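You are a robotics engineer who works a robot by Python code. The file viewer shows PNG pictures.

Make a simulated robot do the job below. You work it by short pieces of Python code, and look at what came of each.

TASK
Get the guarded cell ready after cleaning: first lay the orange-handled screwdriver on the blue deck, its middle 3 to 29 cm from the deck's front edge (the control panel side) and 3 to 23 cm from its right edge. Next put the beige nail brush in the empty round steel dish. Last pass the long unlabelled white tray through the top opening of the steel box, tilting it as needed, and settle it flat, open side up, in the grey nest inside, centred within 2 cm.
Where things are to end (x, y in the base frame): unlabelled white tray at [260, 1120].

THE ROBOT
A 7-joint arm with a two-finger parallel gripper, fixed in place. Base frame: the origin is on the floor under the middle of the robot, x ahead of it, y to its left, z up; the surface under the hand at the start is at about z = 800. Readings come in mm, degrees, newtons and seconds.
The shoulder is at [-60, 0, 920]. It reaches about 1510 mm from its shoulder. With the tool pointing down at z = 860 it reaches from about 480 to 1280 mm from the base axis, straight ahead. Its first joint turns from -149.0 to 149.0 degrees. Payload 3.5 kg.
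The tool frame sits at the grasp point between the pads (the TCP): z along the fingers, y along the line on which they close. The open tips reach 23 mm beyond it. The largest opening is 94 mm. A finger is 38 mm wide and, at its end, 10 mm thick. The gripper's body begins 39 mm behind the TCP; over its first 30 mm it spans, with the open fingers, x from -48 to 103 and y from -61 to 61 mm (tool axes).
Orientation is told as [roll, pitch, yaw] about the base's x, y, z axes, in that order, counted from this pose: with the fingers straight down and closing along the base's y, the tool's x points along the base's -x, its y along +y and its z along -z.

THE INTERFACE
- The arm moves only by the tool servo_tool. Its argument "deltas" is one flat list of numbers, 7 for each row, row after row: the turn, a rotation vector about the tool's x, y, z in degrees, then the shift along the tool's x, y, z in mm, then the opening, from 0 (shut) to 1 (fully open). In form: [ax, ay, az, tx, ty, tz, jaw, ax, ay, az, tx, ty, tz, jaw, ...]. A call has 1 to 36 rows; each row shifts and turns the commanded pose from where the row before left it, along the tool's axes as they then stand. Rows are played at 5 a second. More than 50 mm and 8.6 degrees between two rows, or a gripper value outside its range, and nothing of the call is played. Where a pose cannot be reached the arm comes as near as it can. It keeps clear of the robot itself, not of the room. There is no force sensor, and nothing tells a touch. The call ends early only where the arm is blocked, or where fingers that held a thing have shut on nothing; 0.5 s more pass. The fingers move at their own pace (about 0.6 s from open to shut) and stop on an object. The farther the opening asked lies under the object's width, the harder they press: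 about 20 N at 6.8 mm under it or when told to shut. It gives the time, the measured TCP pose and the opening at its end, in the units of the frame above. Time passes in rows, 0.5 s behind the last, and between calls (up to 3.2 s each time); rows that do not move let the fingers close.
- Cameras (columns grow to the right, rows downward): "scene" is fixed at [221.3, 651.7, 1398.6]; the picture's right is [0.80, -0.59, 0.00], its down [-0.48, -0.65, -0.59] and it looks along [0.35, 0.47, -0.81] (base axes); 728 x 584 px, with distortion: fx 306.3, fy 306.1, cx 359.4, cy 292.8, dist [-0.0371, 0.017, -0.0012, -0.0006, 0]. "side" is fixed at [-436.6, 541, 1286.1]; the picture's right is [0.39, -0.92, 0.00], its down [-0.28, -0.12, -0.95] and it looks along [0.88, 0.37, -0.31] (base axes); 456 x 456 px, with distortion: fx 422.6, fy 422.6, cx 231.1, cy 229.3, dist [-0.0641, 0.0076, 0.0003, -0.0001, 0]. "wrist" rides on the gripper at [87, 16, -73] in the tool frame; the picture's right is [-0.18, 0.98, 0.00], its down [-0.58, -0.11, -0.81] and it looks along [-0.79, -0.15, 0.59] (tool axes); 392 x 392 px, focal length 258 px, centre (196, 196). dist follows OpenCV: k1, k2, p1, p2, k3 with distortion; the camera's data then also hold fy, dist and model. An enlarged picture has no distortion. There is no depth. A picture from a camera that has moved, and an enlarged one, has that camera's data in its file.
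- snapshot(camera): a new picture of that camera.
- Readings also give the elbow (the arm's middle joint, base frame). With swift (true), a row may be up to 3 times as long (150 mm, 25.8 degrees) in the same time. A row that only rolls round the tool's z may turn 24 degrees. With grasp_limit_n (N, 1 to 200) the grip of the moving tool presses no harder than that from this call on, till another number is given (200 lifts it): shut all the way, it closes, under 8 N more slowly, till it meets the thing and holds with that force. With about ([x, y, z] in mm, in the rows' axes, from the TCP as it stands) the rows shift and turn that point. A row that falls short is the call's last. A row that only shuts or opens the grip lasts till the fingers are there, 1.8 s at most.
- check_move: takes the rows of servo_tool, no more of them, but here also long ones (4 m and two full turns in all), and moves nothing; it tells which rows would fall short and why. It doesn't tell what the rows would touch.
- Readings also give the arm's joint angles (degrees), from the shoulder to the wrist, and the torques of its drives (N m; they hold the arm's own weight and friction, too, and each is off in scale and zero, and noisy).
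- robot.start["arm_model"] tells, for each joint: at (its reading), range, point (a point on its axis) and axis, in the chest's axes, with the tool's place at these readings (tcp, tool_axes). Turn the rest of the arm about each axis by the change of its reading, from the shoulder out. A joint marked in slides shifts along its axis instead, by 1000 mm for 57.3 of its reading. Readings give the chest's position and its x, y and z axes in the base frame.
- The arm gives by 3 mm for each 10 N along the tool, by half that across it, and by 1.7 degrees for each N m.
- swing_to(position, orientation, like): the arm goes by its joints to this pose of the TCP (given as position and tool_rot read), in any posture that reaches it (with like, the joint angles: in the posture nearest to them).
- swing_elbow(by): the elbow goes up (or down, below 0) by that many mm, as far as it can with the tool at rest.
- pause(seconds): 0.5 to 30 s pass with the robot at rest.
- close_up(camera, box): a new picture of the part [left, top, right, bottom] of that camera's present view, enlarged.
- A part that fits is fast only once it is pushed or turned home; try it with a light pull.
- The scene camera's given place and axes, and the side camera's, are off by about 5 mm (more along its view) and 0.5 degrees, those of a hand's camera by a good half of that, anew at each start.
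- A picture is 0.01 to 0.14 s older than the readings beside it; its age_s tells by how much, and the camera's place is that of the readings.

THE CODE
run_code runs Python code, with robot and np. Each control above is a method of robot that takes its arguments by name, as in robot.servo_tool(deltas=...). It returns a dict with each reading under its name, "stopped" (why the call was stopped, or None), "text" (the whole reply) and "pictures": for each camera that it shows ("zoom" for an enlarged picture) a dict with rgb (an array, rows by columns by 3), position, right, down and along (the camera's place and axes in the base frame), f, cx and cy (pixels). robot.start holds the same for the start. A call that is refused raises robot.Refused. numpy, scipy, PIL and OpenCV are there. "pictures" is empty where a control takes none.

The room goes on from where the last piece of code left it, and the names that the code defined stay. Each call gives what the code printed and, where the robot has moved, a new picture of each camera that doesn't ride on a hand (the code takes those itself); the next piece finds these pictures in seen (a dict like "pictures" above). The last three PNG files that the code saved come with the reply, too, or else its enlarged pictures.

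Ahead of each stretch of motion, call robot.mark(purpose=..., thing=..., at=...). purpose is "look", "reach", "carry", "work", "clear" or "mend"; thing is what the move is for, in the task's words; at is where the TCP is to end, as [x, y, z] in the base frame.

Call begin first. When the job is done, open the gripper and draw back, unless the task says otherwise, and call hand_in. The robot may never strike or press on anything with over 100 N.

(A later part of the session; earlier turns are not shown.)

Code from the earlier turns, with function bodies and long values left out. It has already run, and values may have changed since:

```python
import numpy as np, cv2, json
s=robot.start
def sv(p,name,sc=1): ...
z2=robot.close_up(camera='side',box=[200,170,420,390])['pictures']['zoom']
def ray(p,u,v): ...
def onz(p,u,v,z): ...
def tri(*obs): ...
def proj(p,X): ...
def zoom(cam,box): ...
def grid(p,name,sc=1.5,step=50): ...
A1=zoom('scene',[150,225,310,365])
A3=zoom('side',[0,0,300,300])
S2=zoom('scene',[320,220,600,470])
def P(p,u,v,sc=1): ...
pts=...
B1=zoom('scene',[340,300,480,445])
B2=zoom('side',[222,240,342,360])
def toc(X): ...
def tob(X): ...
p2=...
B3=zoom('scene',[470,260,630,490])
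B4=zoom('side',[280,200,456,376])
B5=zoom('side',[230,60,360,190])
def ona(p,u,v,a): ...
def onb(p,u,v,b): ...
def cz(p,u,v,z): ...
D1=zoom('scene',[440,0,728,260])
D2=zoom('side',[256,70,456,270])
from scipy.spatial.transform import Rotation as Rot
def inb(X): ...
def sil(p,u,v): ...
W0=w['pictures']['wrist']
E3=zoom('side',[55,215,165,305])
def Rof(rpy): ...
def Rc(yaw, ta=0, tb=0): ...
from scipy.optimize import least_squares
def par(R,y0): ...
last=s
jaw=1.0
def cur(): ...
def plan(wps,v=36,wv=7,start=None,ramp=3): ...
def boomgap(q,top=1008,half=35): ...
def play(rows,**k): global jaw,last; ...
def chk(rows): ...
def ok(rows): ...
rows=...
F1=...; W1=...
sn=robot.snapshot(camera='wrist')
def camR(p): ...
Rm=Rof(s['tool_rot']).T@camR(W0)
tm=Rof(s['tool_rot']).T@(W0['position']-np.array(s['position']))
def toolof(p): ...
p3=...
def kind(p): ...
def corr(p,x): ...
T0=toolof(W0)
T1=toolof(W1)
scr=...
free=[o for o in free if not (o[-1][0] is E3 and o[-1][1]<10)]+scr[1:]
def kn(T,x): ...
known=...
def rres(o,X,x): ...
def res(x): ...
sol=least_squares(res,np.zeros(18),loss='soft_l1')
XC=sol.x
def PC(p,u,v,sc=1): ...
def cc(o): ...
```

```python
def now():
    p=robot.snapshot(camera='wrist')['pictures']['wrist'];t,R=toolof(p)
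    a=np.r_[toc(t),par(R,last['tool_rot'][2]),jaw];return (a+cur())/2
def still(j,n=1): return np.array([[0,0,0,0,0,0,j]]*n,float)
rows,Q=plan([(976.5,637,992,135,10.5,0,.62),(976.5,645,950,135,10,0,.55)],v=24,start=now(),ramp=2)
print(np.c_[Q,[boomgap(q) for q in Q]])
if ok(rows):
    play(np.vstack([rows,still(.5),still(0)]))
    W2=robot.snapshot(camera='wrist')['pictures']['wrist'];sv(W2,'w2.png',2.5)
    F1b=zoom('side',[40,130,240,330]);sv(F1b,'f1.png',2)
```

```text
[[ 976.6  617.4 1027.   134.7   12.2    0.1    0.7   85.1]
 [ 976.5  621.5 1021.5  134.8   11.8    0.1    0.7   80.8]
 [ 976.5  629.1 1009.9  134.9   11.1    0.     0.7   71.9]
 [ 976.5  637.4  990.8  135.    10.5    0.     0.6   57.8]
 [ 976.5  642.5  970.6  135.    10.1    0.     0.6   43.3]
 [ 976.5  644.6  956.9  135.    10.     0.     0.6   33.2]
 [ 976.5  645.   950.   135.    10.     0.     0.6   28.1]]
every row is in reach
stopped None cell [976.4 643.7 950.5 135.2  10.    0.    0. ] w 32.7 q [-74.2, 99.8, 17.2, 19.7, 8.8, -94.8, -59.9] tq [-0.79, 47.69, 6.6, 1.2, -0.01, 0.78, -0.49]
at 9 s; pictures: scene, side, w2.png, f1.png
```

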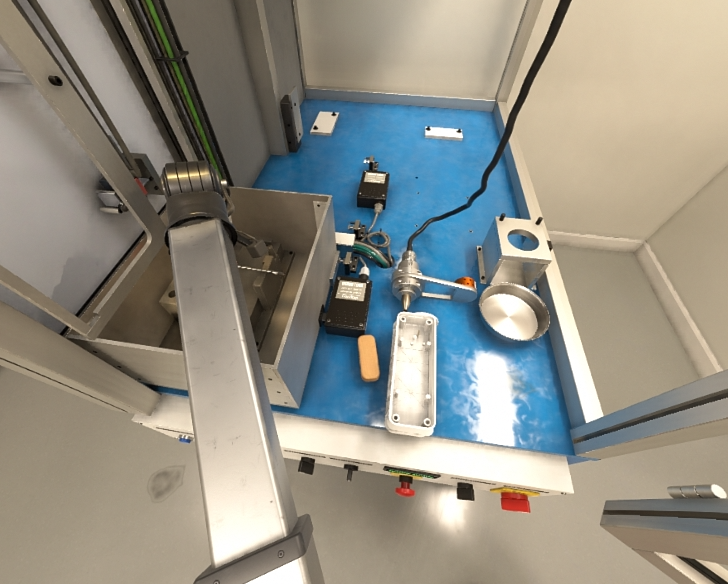

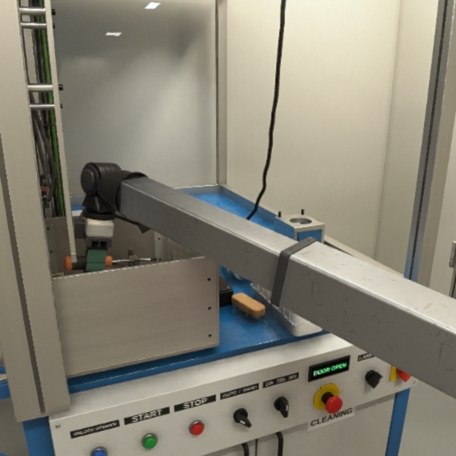

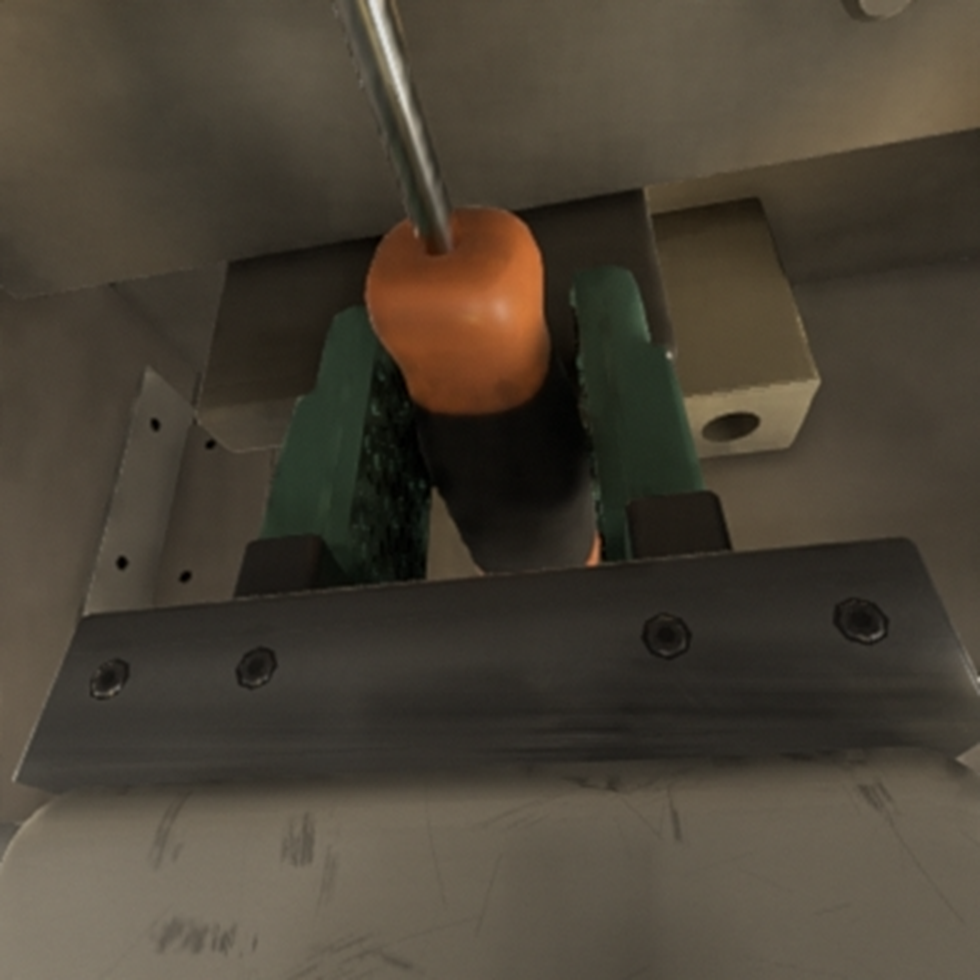

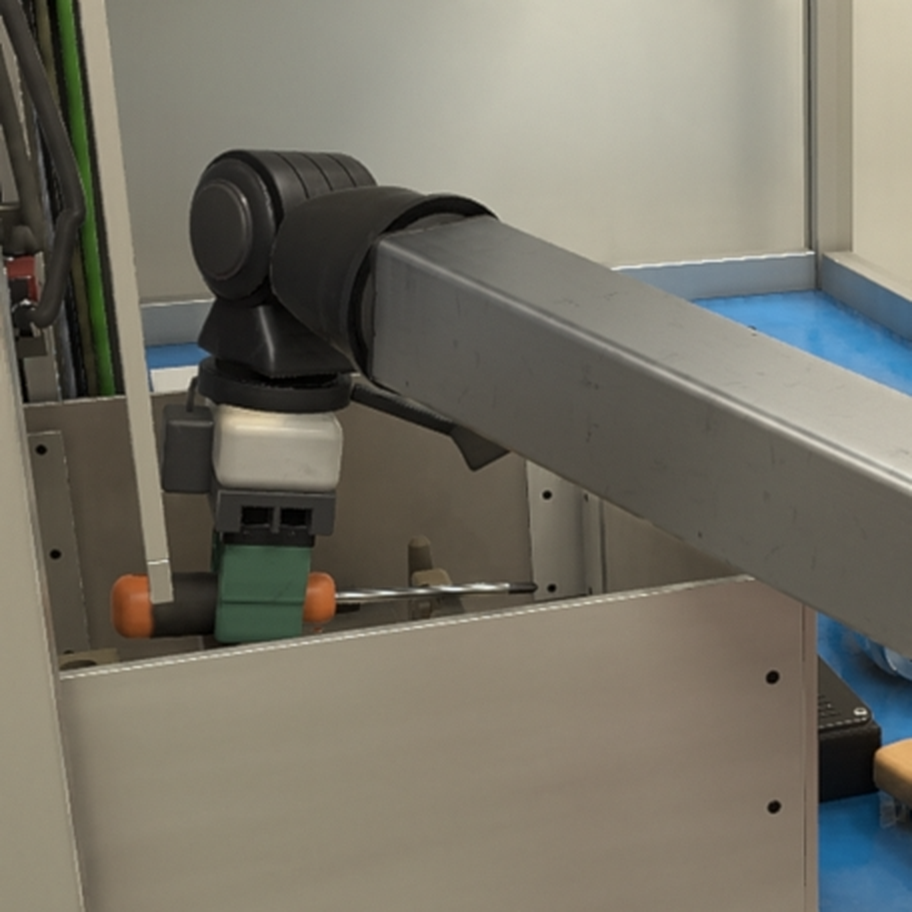

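```python
print('post', toc(tri(PC(B3,645,738,1.5),PC(B4,680,545,2))[0]), toc(tri(PC(B3,738,756,1.5),PC(B4,746,532,2))[0]))
print('hole',toc(tri(PC(D1,213,775,1.5),PC(z2,239,301,2),PC(W0,778,192,2.5))[0]))
for z in (797,800,803):
    print(z,[cz(*PC(B1,u,v,1.5),z)[:2] for u,v in [(0,703),(390,762),(670,808),(1000,852)]],[cz(*PC(B2,u,v,2),z)[:2] for u,v in [(0,853),(500,730),(912,640)]])
print('nest pin',[ (toc(t[0]),t[1]) for t in [tri(PC(A1,541,507,1.5),PC(W2,886,0,2.5))]])
print('wall foot',[ (toc(t[0]),t[1]) for t in [tri(PC(A1,475,428,1.5),PC(W2,643,188,2.5),PC(W1,608,74,2.5))]])
Gsd=now();print(Gsd)
rows,Q=plan([(976.5,643,976,135,10,0,0),(976,616,1032,135,10,0,0),(964,555,1074,134,9,0,0),(930,370,1076,126,7,-1,0),(900,210,1005,117,5.5,-2,0),(886,100,900,111,4.8,-2.2,0),(885,85,845,110,4.8,-2.2,0)],v=40,start=Gsd)
print(len(rows),min(boomgap(q) for q in Q))
if ok(rows):
    robot.mark(purpose='carry',thing='orange-handled screwdriver',at=tob([885,85,828]).round().tolist())
    play(rows)
    W3=robot.snapshot(camera='wrist')['pictures']['wrist'];sv(W3,'w3.png',2.5)
    G1=zoom('side',[290,200,430,340]);sv(G1,'g1.png',2)
    G2=zoom('scene',[420,310,600,470]);sv(G2,'g2.png',1.5)
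```

```text
post [747.4 -66.2 800.5] [ 746.2 -107.2  800.1]
hole [1307.8   84.5  798.5]
797 [array([745.3, 399.8]), array([746.3, 275.8]), array([746. , 189.4]), array([748.4,  90.2])] [array([746.7, 434.5]), array([750.1, 281.8]), array([747.8, 143.1])]
800 [array([744.7, 399.4]), array([745.6, 276. ]), array([745.3, 190. ]), array([747.8,  91.3])] [array([742.5, 436.1]), array([745.9, 284.3]), array([743.7, 146.5])]
803 [array([744. , 398.9]), array([745. , 276.1]), array([744.6, 190.6]), array([747.1,  92.4])] [array([738.4, 437.6]), array([741.8, 286.8]), array([739.5, 149.8])]
nest pin [(array([904.2, 611.7, 892.3]), [1.5, 1.5])]
wall foot [(array([939.1, 653.3, 878. ]), [0.3, 0.3, 0.1])]
[975.6 644.  949.9 135.2   9.9   0.1   0. ]
22 28.210873897997832
every row is in reach
stopped None cell [887.3  84.3 846.6 110.4   4.8  -2.3   0. ] w 32.7 q [-46.6, 96.2, 10.1, 12.2, 4.7, -93.7, -63.4] tq [-1.17, 37.43, 5.02, 0.32, -0.2, 0.79, -0.36]
at 13 s; pictures: scene, side, w3.png, g1.png, g2.png
```

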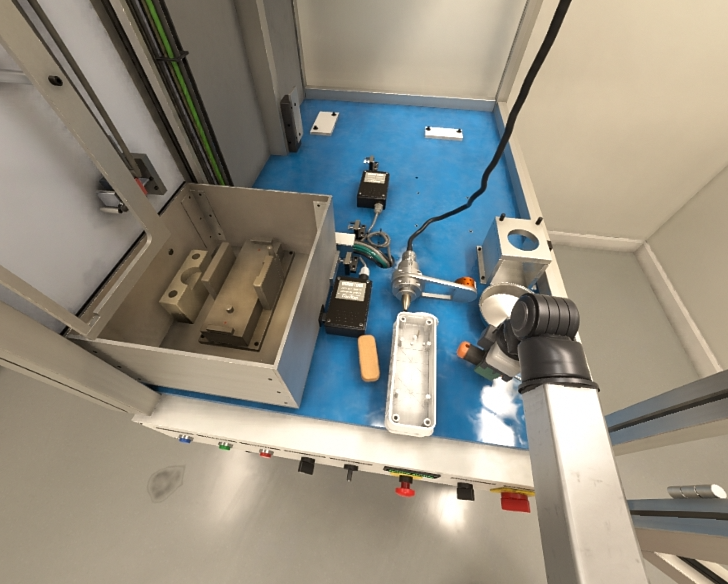

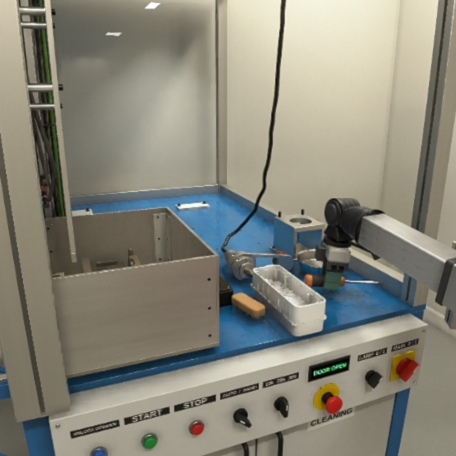

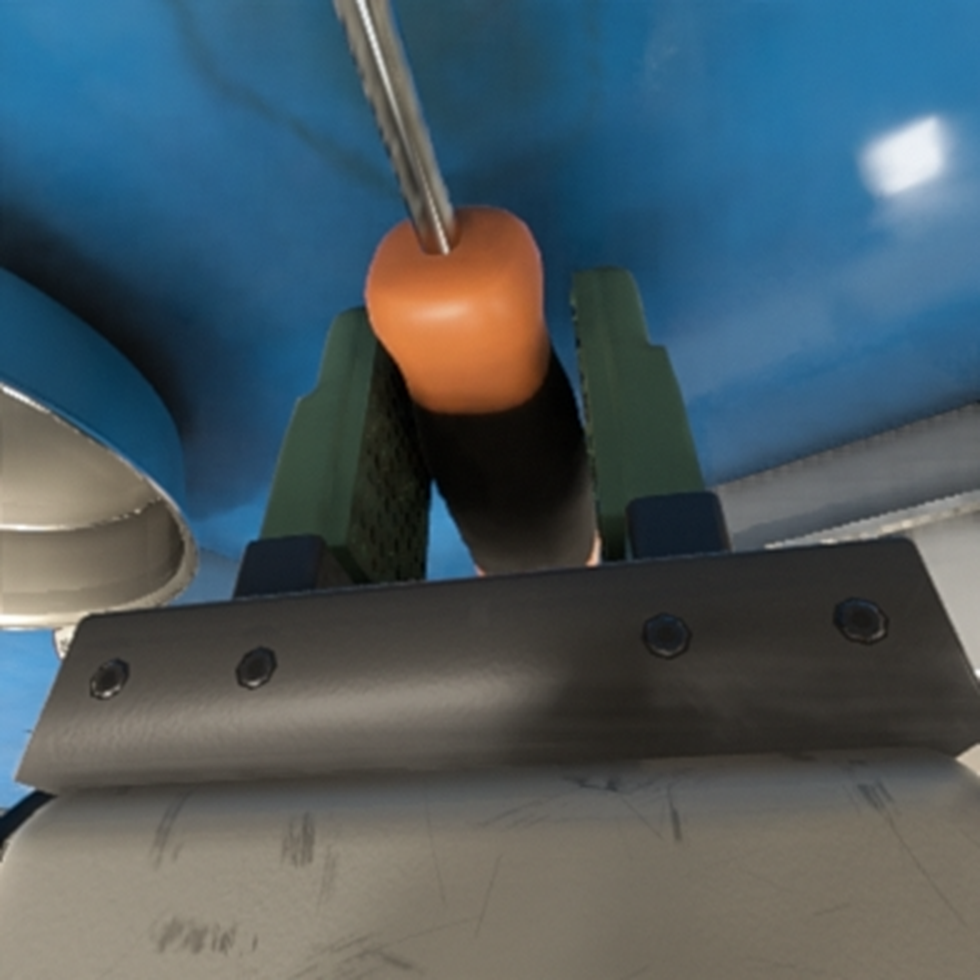

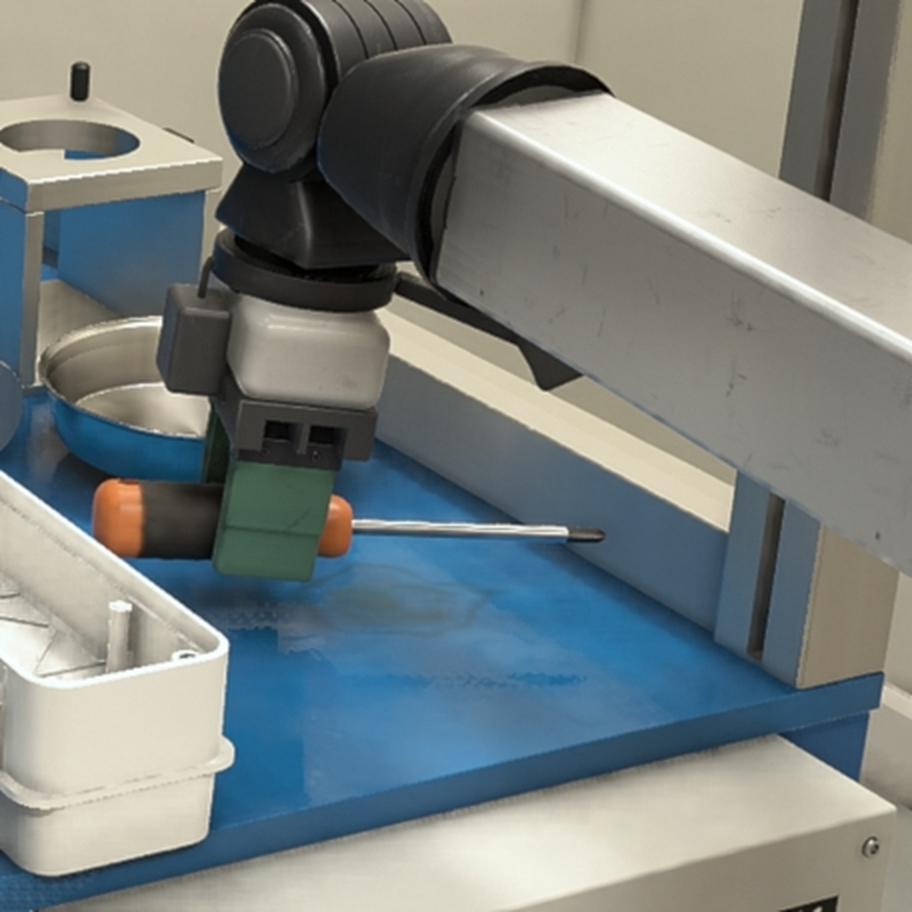

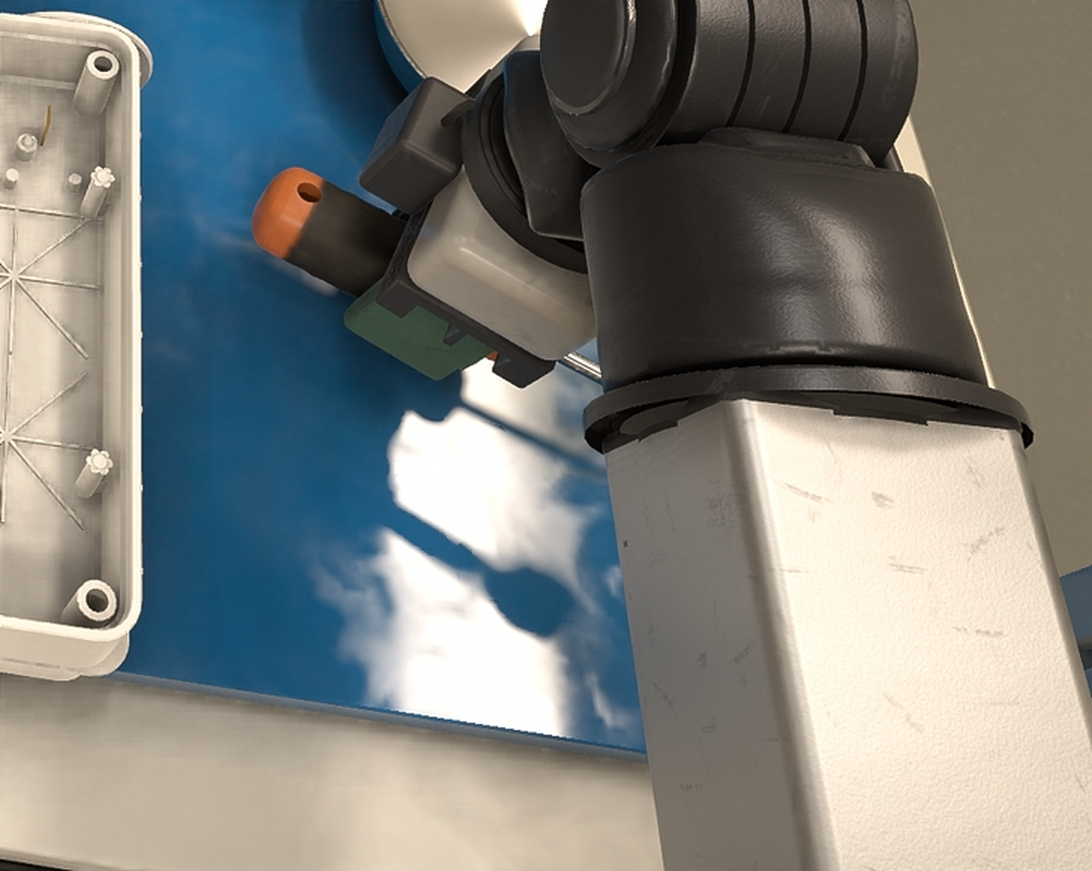

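```python
print(now())
T3=toolof(W3)
for o in [PC(G1,215,574,2),PC(G1,312,583,2),PC(G2,343,323,1.5),PC(G2,438,381,1.5)]:
    oo,d=ray(*o);oo=T3[1].T@(oo-T3[0]);d=T3[1].T@d;print('tip in tool',oo+d*(26.3-oo[1])/d[1])
N1=zoom('scene',[185,230,305,360]);sv(N1,'n1.png',1.5)
H1=zoom('scene',[330,320,410,400]);H2=zoom('side',[212,270,288,346])
def rect(p,z,a0,a1,b0,b1,sc=6):
    q=corr(p,XC);aa=np.arange(a1,a0,-1/sc);bb=np.arange(b1,b0,-1/sc);Bm,Am=np.meshgrid(bb,aa)
    uv=proj(q,tob(np.c_[Am.ravel(),Bm.ravel(),np.full(Am.size,z)])).reshape(*Am.shape,2).astype(np.float32)
    im=cv2.remap(p['rgb'],uv[...,0],uv[...,1],cv2.INTER_CUBIC).copy()
    for a in range(int(np.ceil(a0/20)*20),a1+1,20):
        cv2.putText(im,str(a),(0,int((a1-a)*sc)+4),0,0.4,(255,255,0),1)
        for b in range(int(np.ceil(b0/20)*20),b1+1,20):
            cv2.drawMarker(im,(int((b1-b)*sc),int((a1-a)*sc)),(255,0,255),cv2.MARKER_CROSS,7,1)
    for b in range(int(np.ceil(b0/20)*20),b1+1,20): cv2.putText(im,str(b),(int((b1-b)*sc)-10,10),0,0.4,(255,255,0),1)
    return im
sv(np.hstack([rect(H1,829,800,940,270,370),rect(H2,829,800,940,270,370)]),'h1.png')
sv(H2,'h2.png',2)
```

```text
[886.4  84.  846.5 110.4   4.8  -2.3   0. ]
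tip in tool [-19.2  26.3  23.6]
tip in tool [19.  26.3 23. ]
tip in tool [-19.6  26.3  20.1]
tip in tool [17.8 26.3 20.5]
at 13 s; pictures: n1.png, h1.png, h2.png
```

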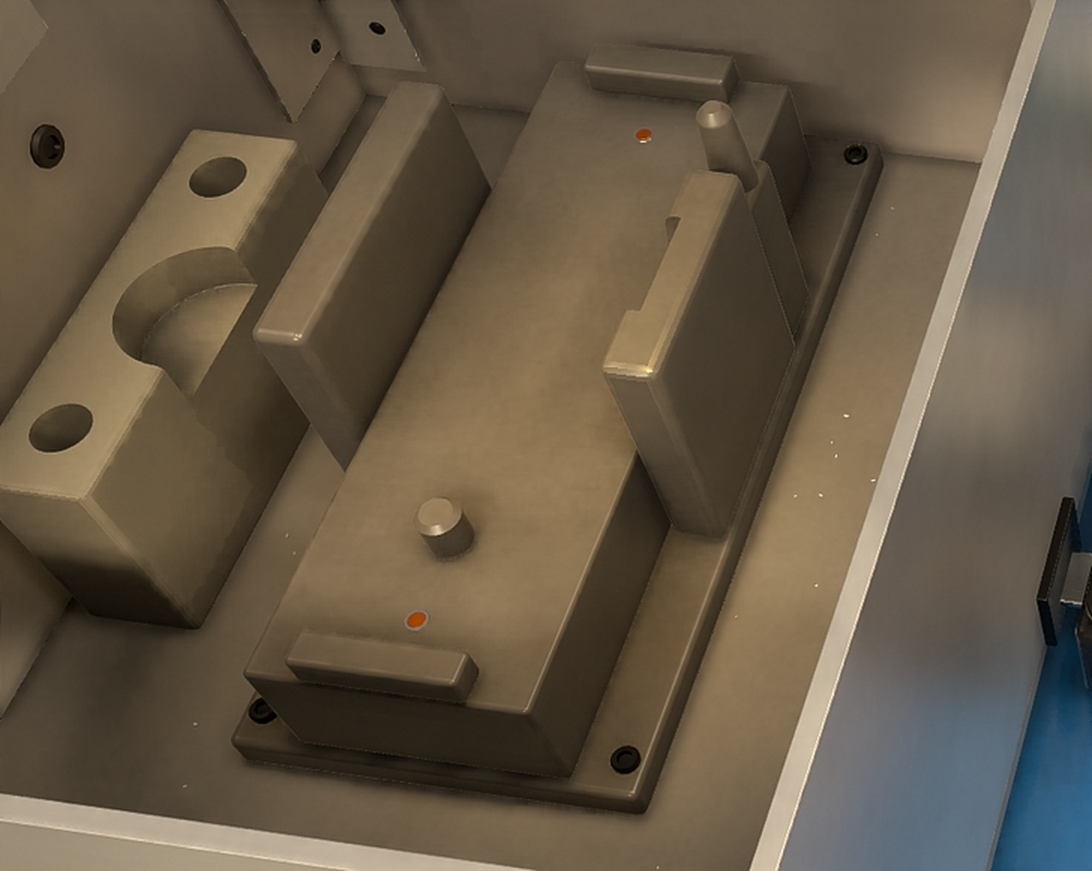

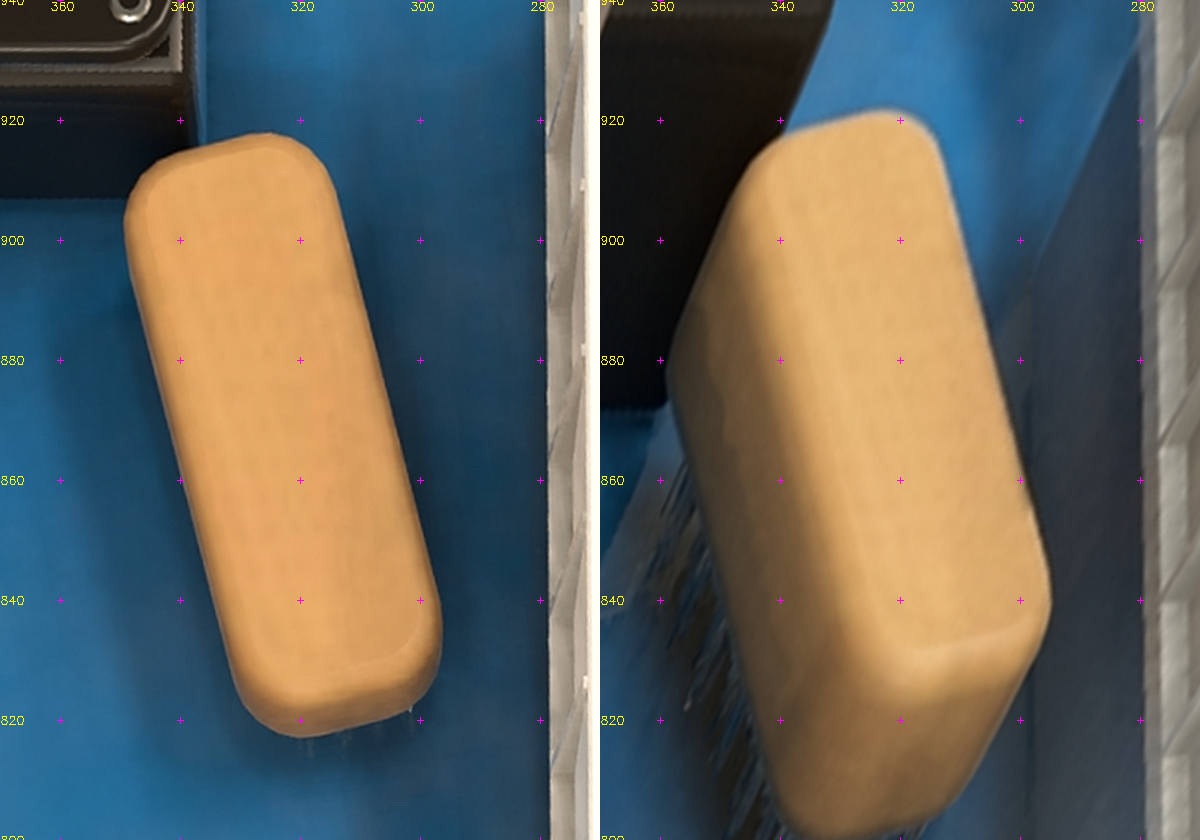

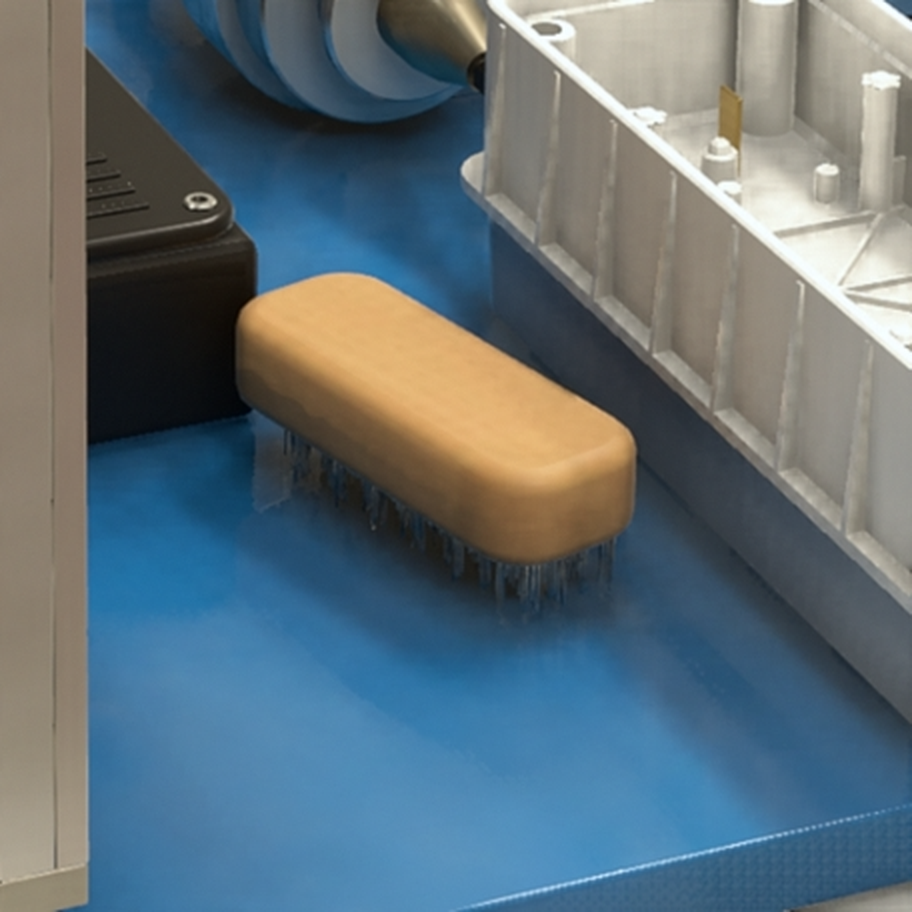

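```python
q0=now()
rows,Q=plan([(*q0[:2],827,*q0[3:6],0)],v=9,start=q0,ramp=1)
print(len(rows))
play(np.vstack([rows,still(0),still(.53)]))
G3=zoom('side',[290,200,430,340]);sv(G3,'g1.png',2)
W4=robot.snapshot(camera='wrist')['pictures']['wrist'];sv(W4,'w4.png',2)
```

```text
4
stopped None cell [886.9  84.3 825.5 110.1   4.7  -2.4   0.5] w 49.7 q [-46.7, 94.9, 10.0, 12.1, 4.7, -92.5, -63.2] tq [-0.84, 35.9, 3.24, -0.95, -0.07, 0.93, -0.33]
at 15 s; pictures: scene, side, g1.png, w4.png
```

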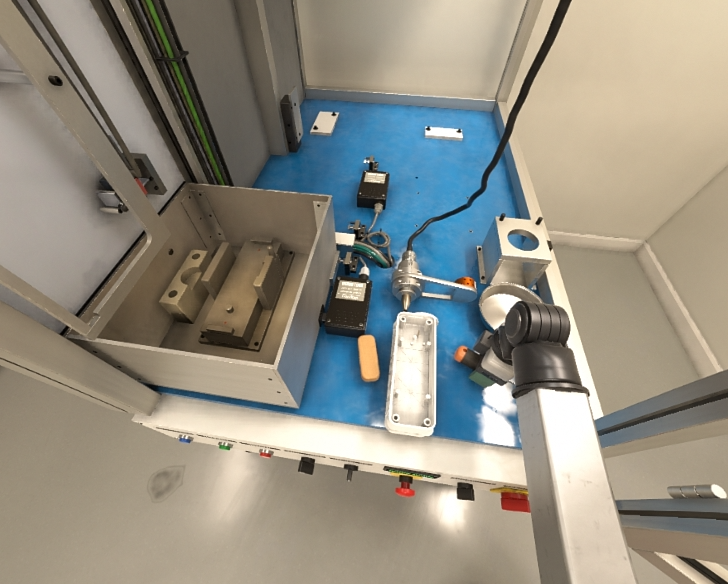

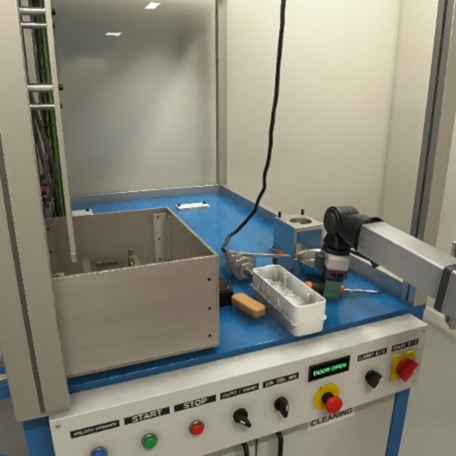

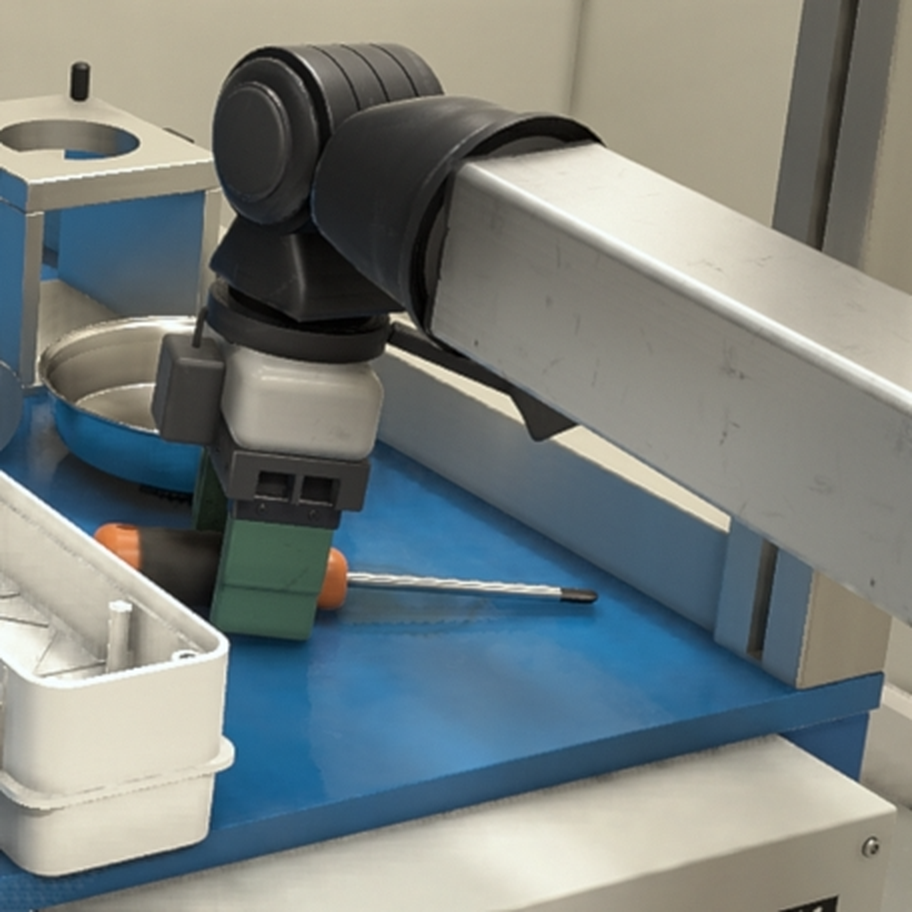

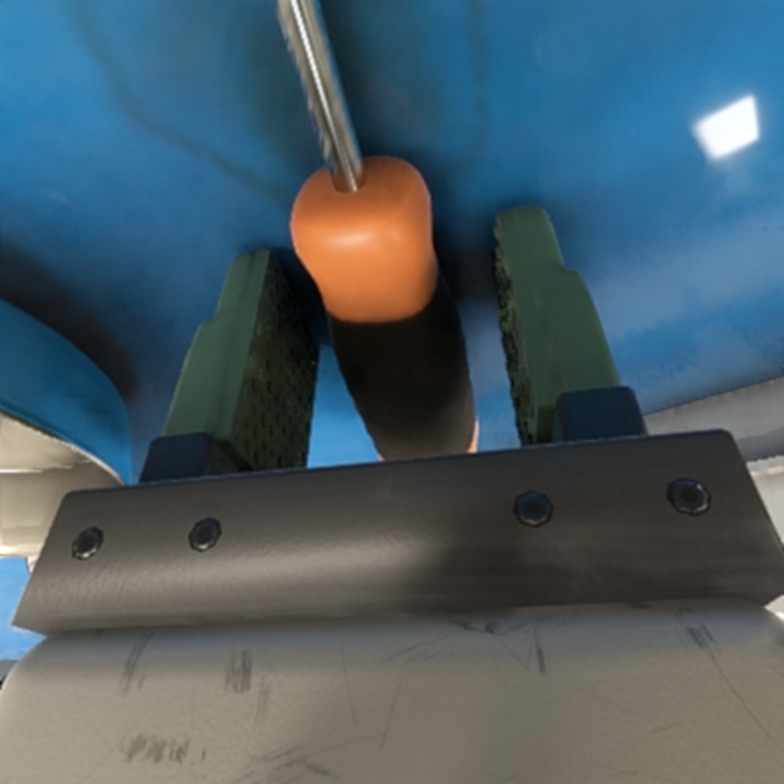

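```python
q0=now();print(q0)
rows,Q=plan([(885,82,868,110,4.5,-2,.53),(882,140,925,98,3,-1,.53),(876,280,932,68,0.5,0,.53),(873,324.3,895,59.2,0,0,.53)],v=36,start=q0,ramp=2)
print(Q,min(boomgap(q) for q in Q))
if ok(rows):
    robot.mark(purpose='reach',thing='beige nail brush',at=tob([873,324,839]).round().tolist())
    play(rows)
    W5=robot.snapshot(camera='wrist')['pictures']['wrist'];sv(W5,'w5.png',2.5)
    sv(np.hstack([rect(H1,830,800,940,270,370),rect(W5,830,800,940,270,370)]),'h1.png')
    G4=zoom('scene',[440,260,620,440]);sv(G4,'g2.png',1.5)
```

```text
[886.2  85.1 825.4 110.1   4.7  -2.3   0.5]
[[886.2  85.1 825.4 110.1   4.7  -2.3   0.5]
 [885.9  83.3 836.7 110.1   4.7  -2.2   0.5]
 [885.3  82.  859.5 110.    4.6  -2.1   0.5]
 [884.1  91.7 891.5 108.    4.2  -1.7   0.5]
 [883.  116.6 914.9 102.8   3.5  -1.3   0.5]
 [881.6 147.6 925.9  96.4   2.8  -0.9   0.5]
 [880.4 178.5 928.5  89.8   2.2  -0.6   0.5]
 [879.2 209.1 930.3  83.1   1.6  -0.3   0.5]
 [877.9 239.9 931.4  76.4   1.1  -0.1   0.5]
 [876.5 271.3 932.   69.8   0.6  -0.    0.5]
 [874.7 301.6 920.7  63.7   0.2   0.    0.5]
 [873.6 316.9 903.7  60.6   0.1   0.    0.5]
 [873.  324.3 895.   59.2   0.    0.    0.5]] 81.94512796552748
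every row is in reach
stopped None cell [874.7 323.  895.7  59.    0.   -0.1   0.5] w 49.7 q [-62.0, 98.9, 11.3, 13.2, -0.1, -98.8, 2.9] tq [-0.35, 37.86, 5.93, 1.35, -0.03, 0.69, -0.49]
at 18 s; pictures: scene, side, w5.png, h1.png, g2.png
```

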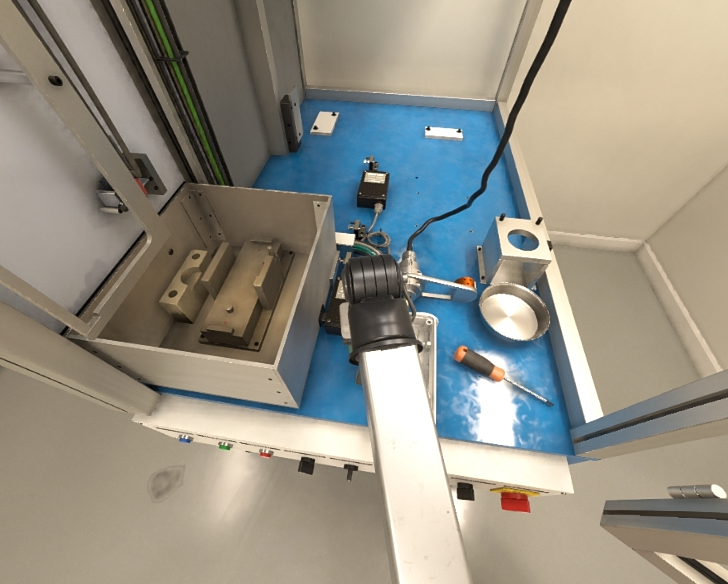

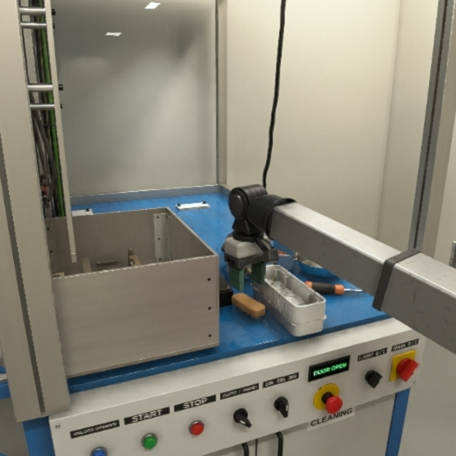

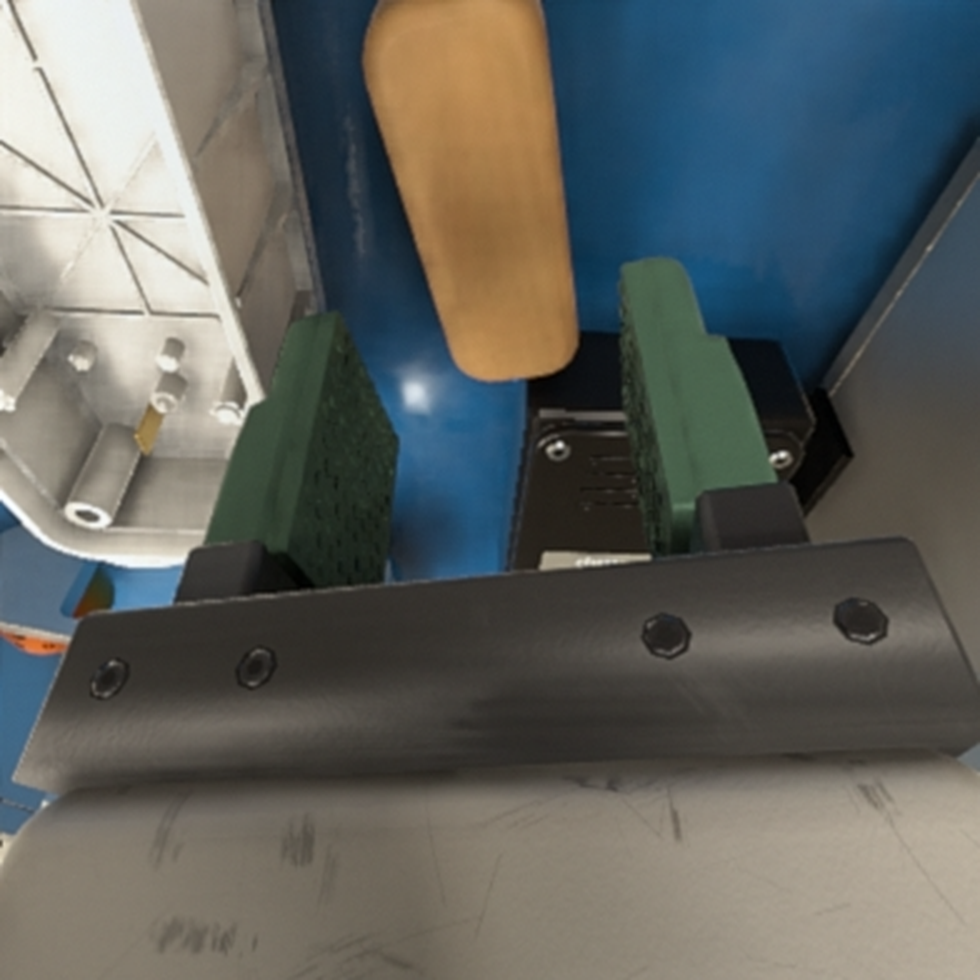

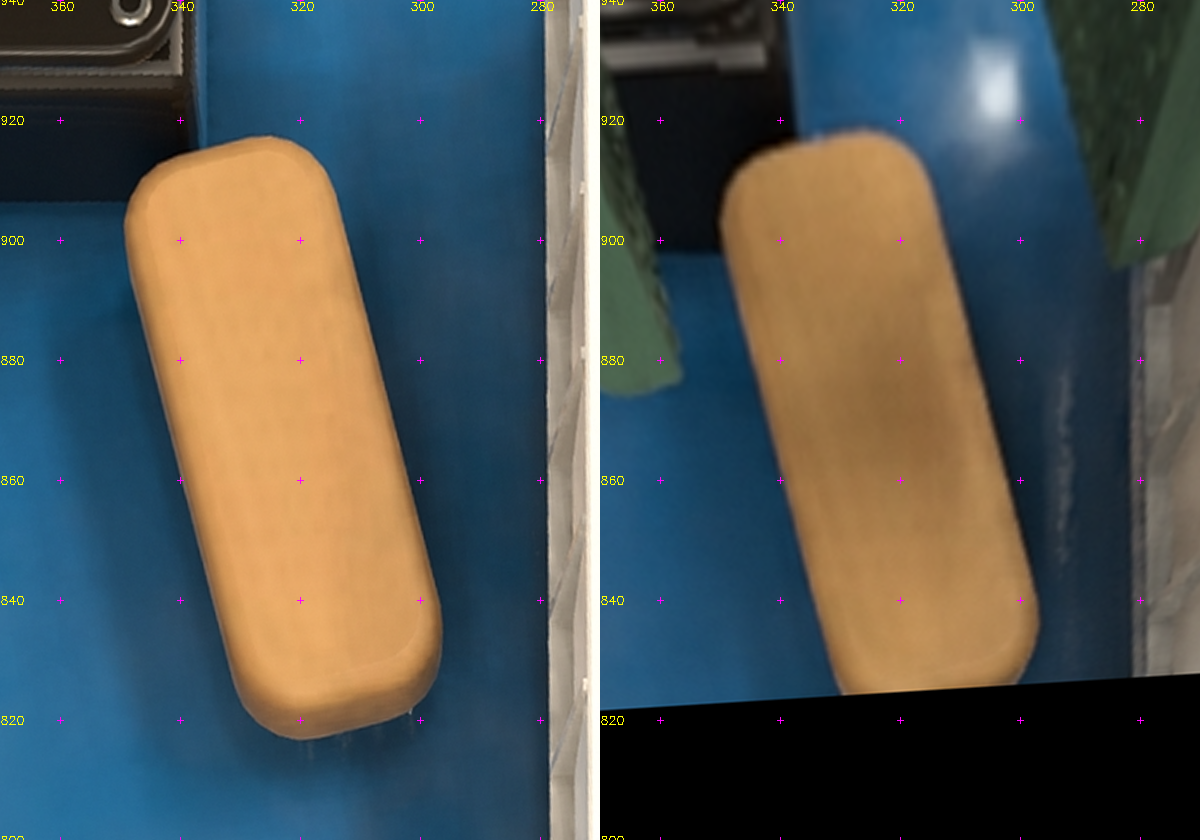

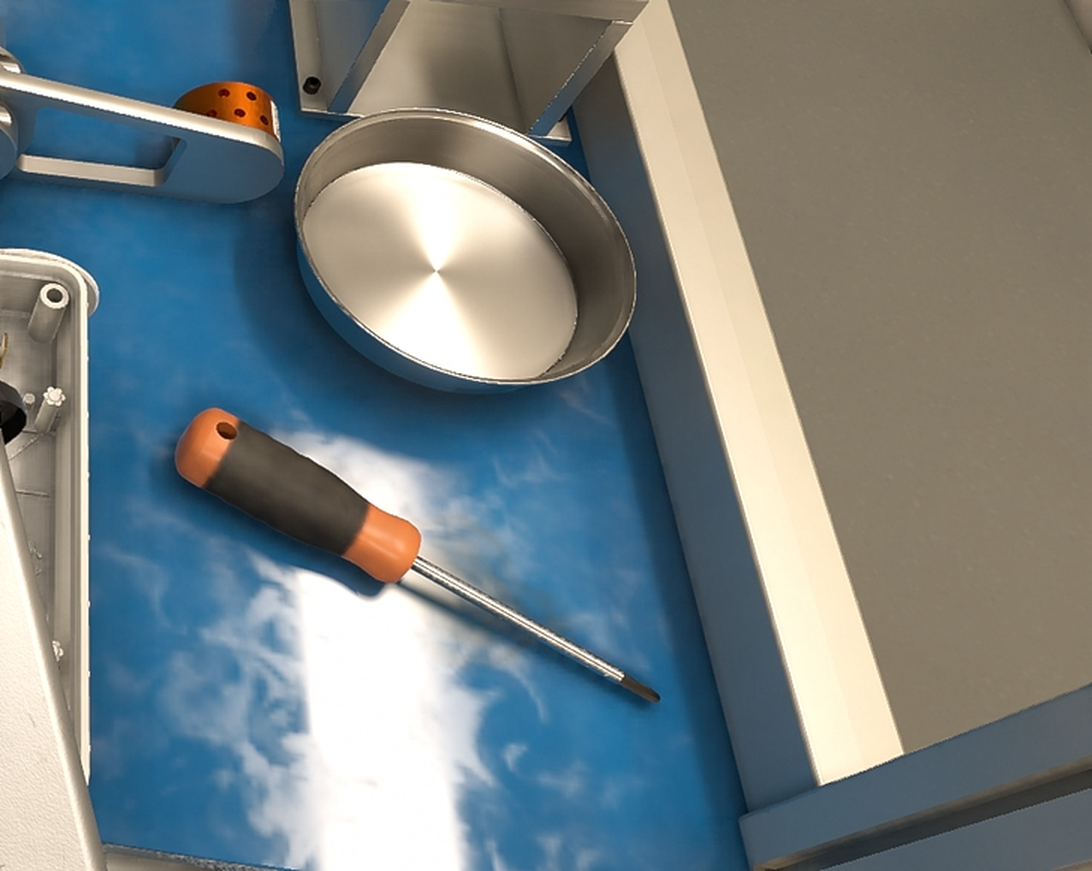

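```python
q0=now();print(q0)
rows,Q=plan([(873,324.2,865,59.2,0,0,.52),(873,324.2,838.5,59.2,0,0,.52)],v=20,start=q0,ramp=2)
play(np.vstack([rows,still(0)]))
Gbr=now();print(Gbr)
def circ(p,sc,L,z):
    Q=np.array([cz(*PC(p,u,v,sc),z)[:2] for u,v in L])
    c=np.linalg.lstsq(np.c_[2*Q,np.ones(len(Q))],(Q**2).sum(1),rcond=None)[0]
    return c[:2],round(np.sqrt(c[2]+c[:2]@c[:2]),1)
for z in (838,841,844):
    print(z,circ(B3,1.5,[(274,165),(375,84),(542,222),(440,301),(320,255),(480,125)],z),circ(B4,2,[(82,290),(195,251),(348,308),(235,349),(130,333),(300,268)],z))
for z in (810,813,816,819):
    print(z,cz(*PC(G4,436,270,1.5),z),circ(G4,1.5,[(308,210),(400,162),(520,200),(578,300),(540,375)],z),circ(W0,2.5,[(158,0),(215,85),(320,125),(400,85),(421,10)],z))
print(toc(tri(PC(B3,385,211,1.5),PC(B2,745,197,2))[0]))
W6=robot.snapshot(camera='wrist')['pictures']['wrist'];sv(W6,'w6.png',2)
sv(zoom('side',[200,220,320,340]),'g1.png',2)
```

```text
[873.6 323.9 895.9  59.1  -0.   -0.1   0.5]
stopped None cell [872.7 323.9 838.4  59.2   0.2   0.    0. ] w 35.4 q [-61.9, 95.5, 11.1, 13.0, 0.3, -95.4, 2.8] tq [-1.14, 38.46, 4.23, -0.59, -0.14, 0.8, -0.4]
[872.  323.5 838.2  59.2   0.2   0.1   0. ]
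838 (array([1021.1,   20.2]), np.float64(75.7)) (array([1025.,   16.]), np.float64(76.9))
841 (array([1018.9,   21.7]), np.float64(75.3)) (array([1018.6,   20.5]), np.float64(76.4))
844 (array([1016.7,   23.2]), np.float64(74.8)) (array([1012.2,   25. ]), np.float64(75.9))
810 [1020.9   20.4  810. ] (array([1022. ,   18.8]), np.float64(63.6)) (array([1022.5,   18.1]), np.float64(63.5))
813 [1018.9   21.8  813. ] (array([1020. ,   20.3]), np.float64(63.3)) (array([1022.6,   19.3]), np.float64(62.9))
816 [1016.8   23.3  816. ] (array([1017.9,   21.7]), np.float64(63.0)) (array([1022.8,   20.4]), np.float64(62.4))
819 [1014.7   24.7  819. ] (array([1015.8,   23.2]), np.float64(62.7)) (array([1023. ,   21.5]), np.float64(61.9))
[1017.4   23.7  816.2]
at 21 s; pictures: scene, side, w6.png, g1.png
```

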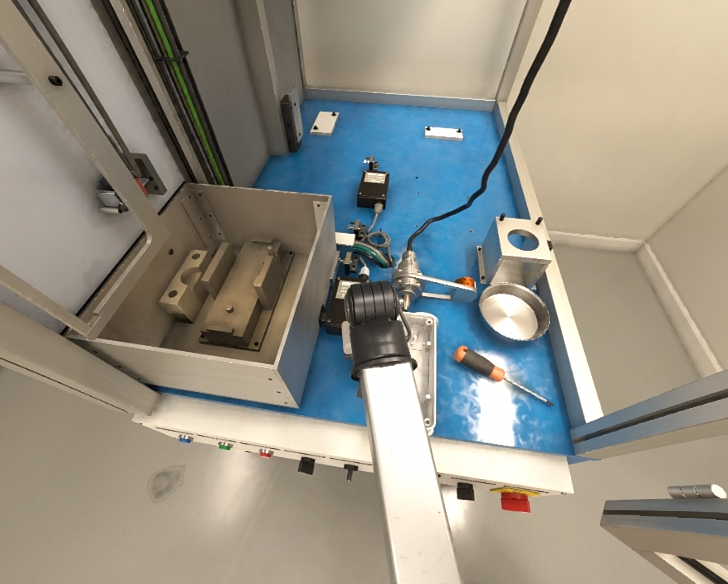

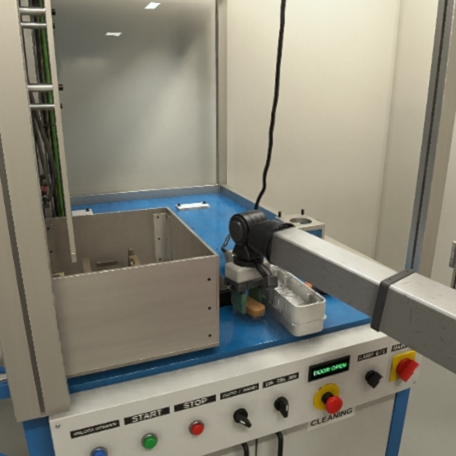

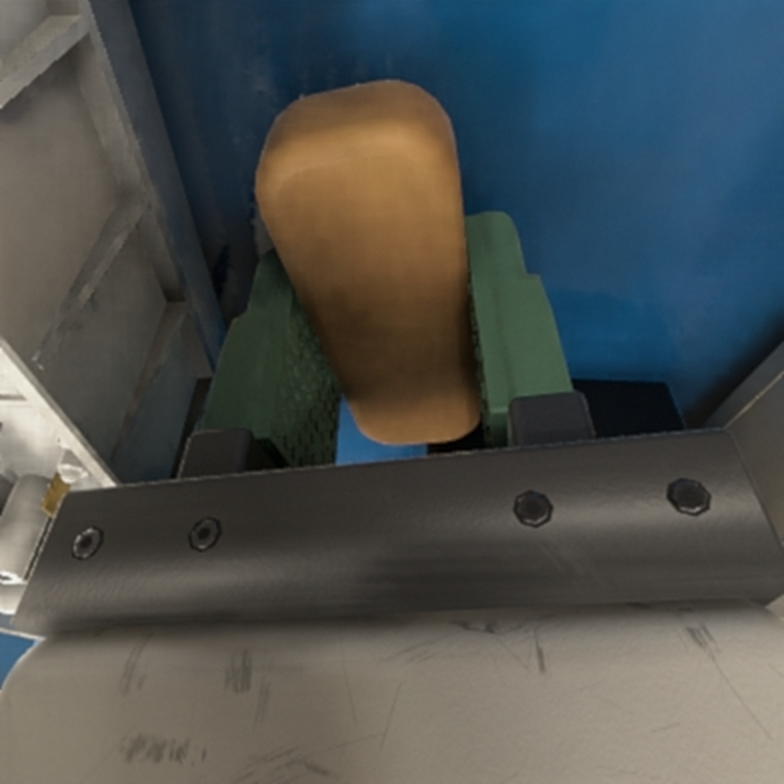

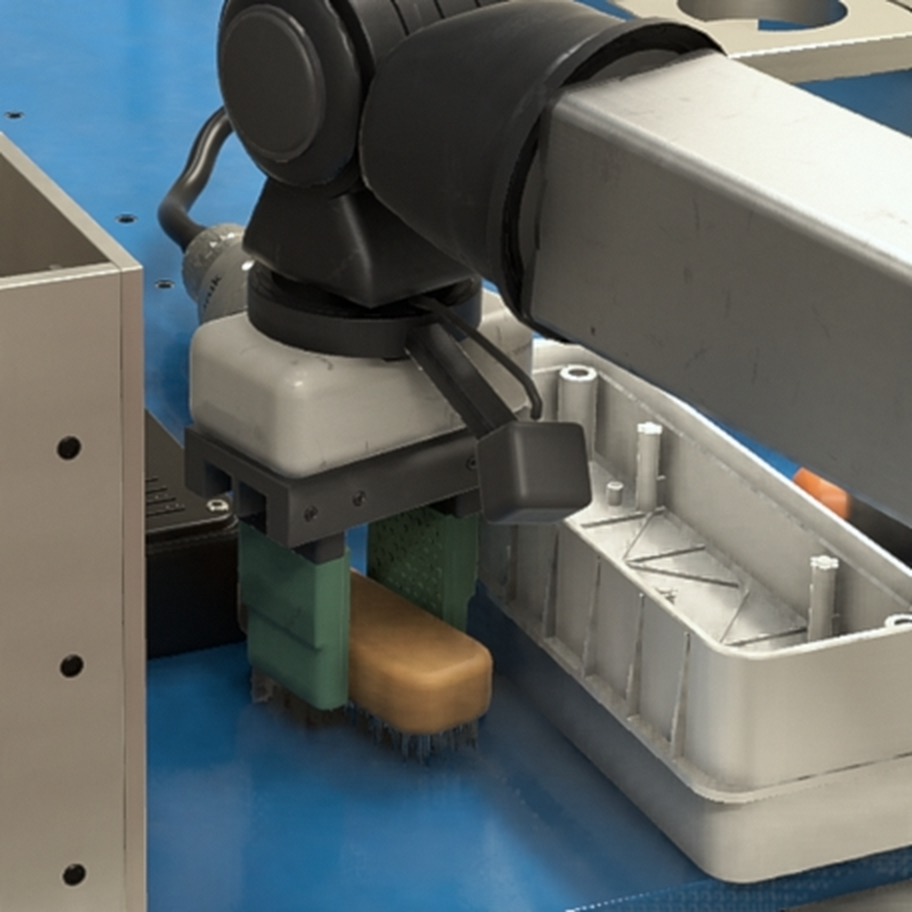

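```python
rows,Q=plan([(873,324,890,59,0,0,0),(890,290,936,58,0,0,0),(990,85,936,52,0,0,0),(1020,24,898,50,0,0,0),(1021,22,866,50,0,0,0)],v=36,start=Gbr,ramp=2)
r2,Q2=plan([(1021,22,851.5,50,0,0,0)],v=8,start=Q[-1],ramp=0)
print(Q,Q2)
rows=np.vstack([rows,r2])
if ok(rows):
    robot.mark(purpose='carry',thing='beige nail brush',at=tob([1021,22,851]).round().tolist())
    play(rows)
    print(now())
    W7=robot.snapshot(camera='wrist')['pictures']['wrist'];sv(W7,'w6.png',2)
    sv(zoom('side',[270,200,380,310]),'g1.png',2)
    K1=zoom('scene',[340,300,480,445]);K2=zoom('side',[222,240,342,360])
    sv(np.hstack([rect(K1,870.5,725,975,180,295,3.6),rect(K2,870.5,725,975,180,295,3.6),rect(W5,870.5,725,975,180,295,3.6)]),'h1.png')
```

```text
[[ 872.   323.5  838.2   59.2    0.2    0.1    0. ]
 [ 872.1  323.8  849.9   59.2    0.1    0.     0. ]
 [ 872.5  324.   873.4   59.1    0.     0.     0. ]
 [ 875.7  319.2  907.5   58.8    0.     0.     0. ]
 [ 886.   298.2  933.2   58.2    0.     0.     0. ]
 [ 901.3  267.1  936.    57.3    0.     0.     0. ]
 [ 916.7  235.5  936.    56.4    0.     0.     0. ]
 [ 932.1  203.9  936.    55.5    0.     0.     0. ]
 [ 947.5  172.3  936.    54.6    0.     0.     0. ]
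 [ 962.8  140.7  936.    53.7    0.     0.     0. ]
 [ 978.2  109.1  936.    52.7    0.     0.     0. ]
 [ 993.7   77.5  935.3   51.8    0.     0.     0. ]
 [1008.3   47.8  923.9   50.8    0.     0.     0. ]
 [1019.6   24.7  900.9   50.     0.     0.     0. ]
 [1020.9   22.3  877.7   50.     0.     0.     0. ]
 [1021.    22.   866.    50.     0.     0.     0. ]] [[1021.    22.   866.    50.     0.     0.     0. ]
 [1021.    22.   858.7   50.     0.     0.     0. ]
 [1021.    22.   851.5   50.     0.     0.     0. ]]
every row is in reach
stopped None cell [1022.7   22.1  851.8   50.3   -0.3    0.2    0. ] w 35.4 q [-44.0, 95.7, 14.3, 16.0, -0.3, -95.7, -6.4] tq [1.72, 40.44, 3.89, -0.4, -0.19, 0.76, -0.41]
[1022.1   23.7  851.6   50.4   -0.3    0.1    0. ]
at 24 s; pictures: scene, side, w6.png, g1.png, h1.png
```

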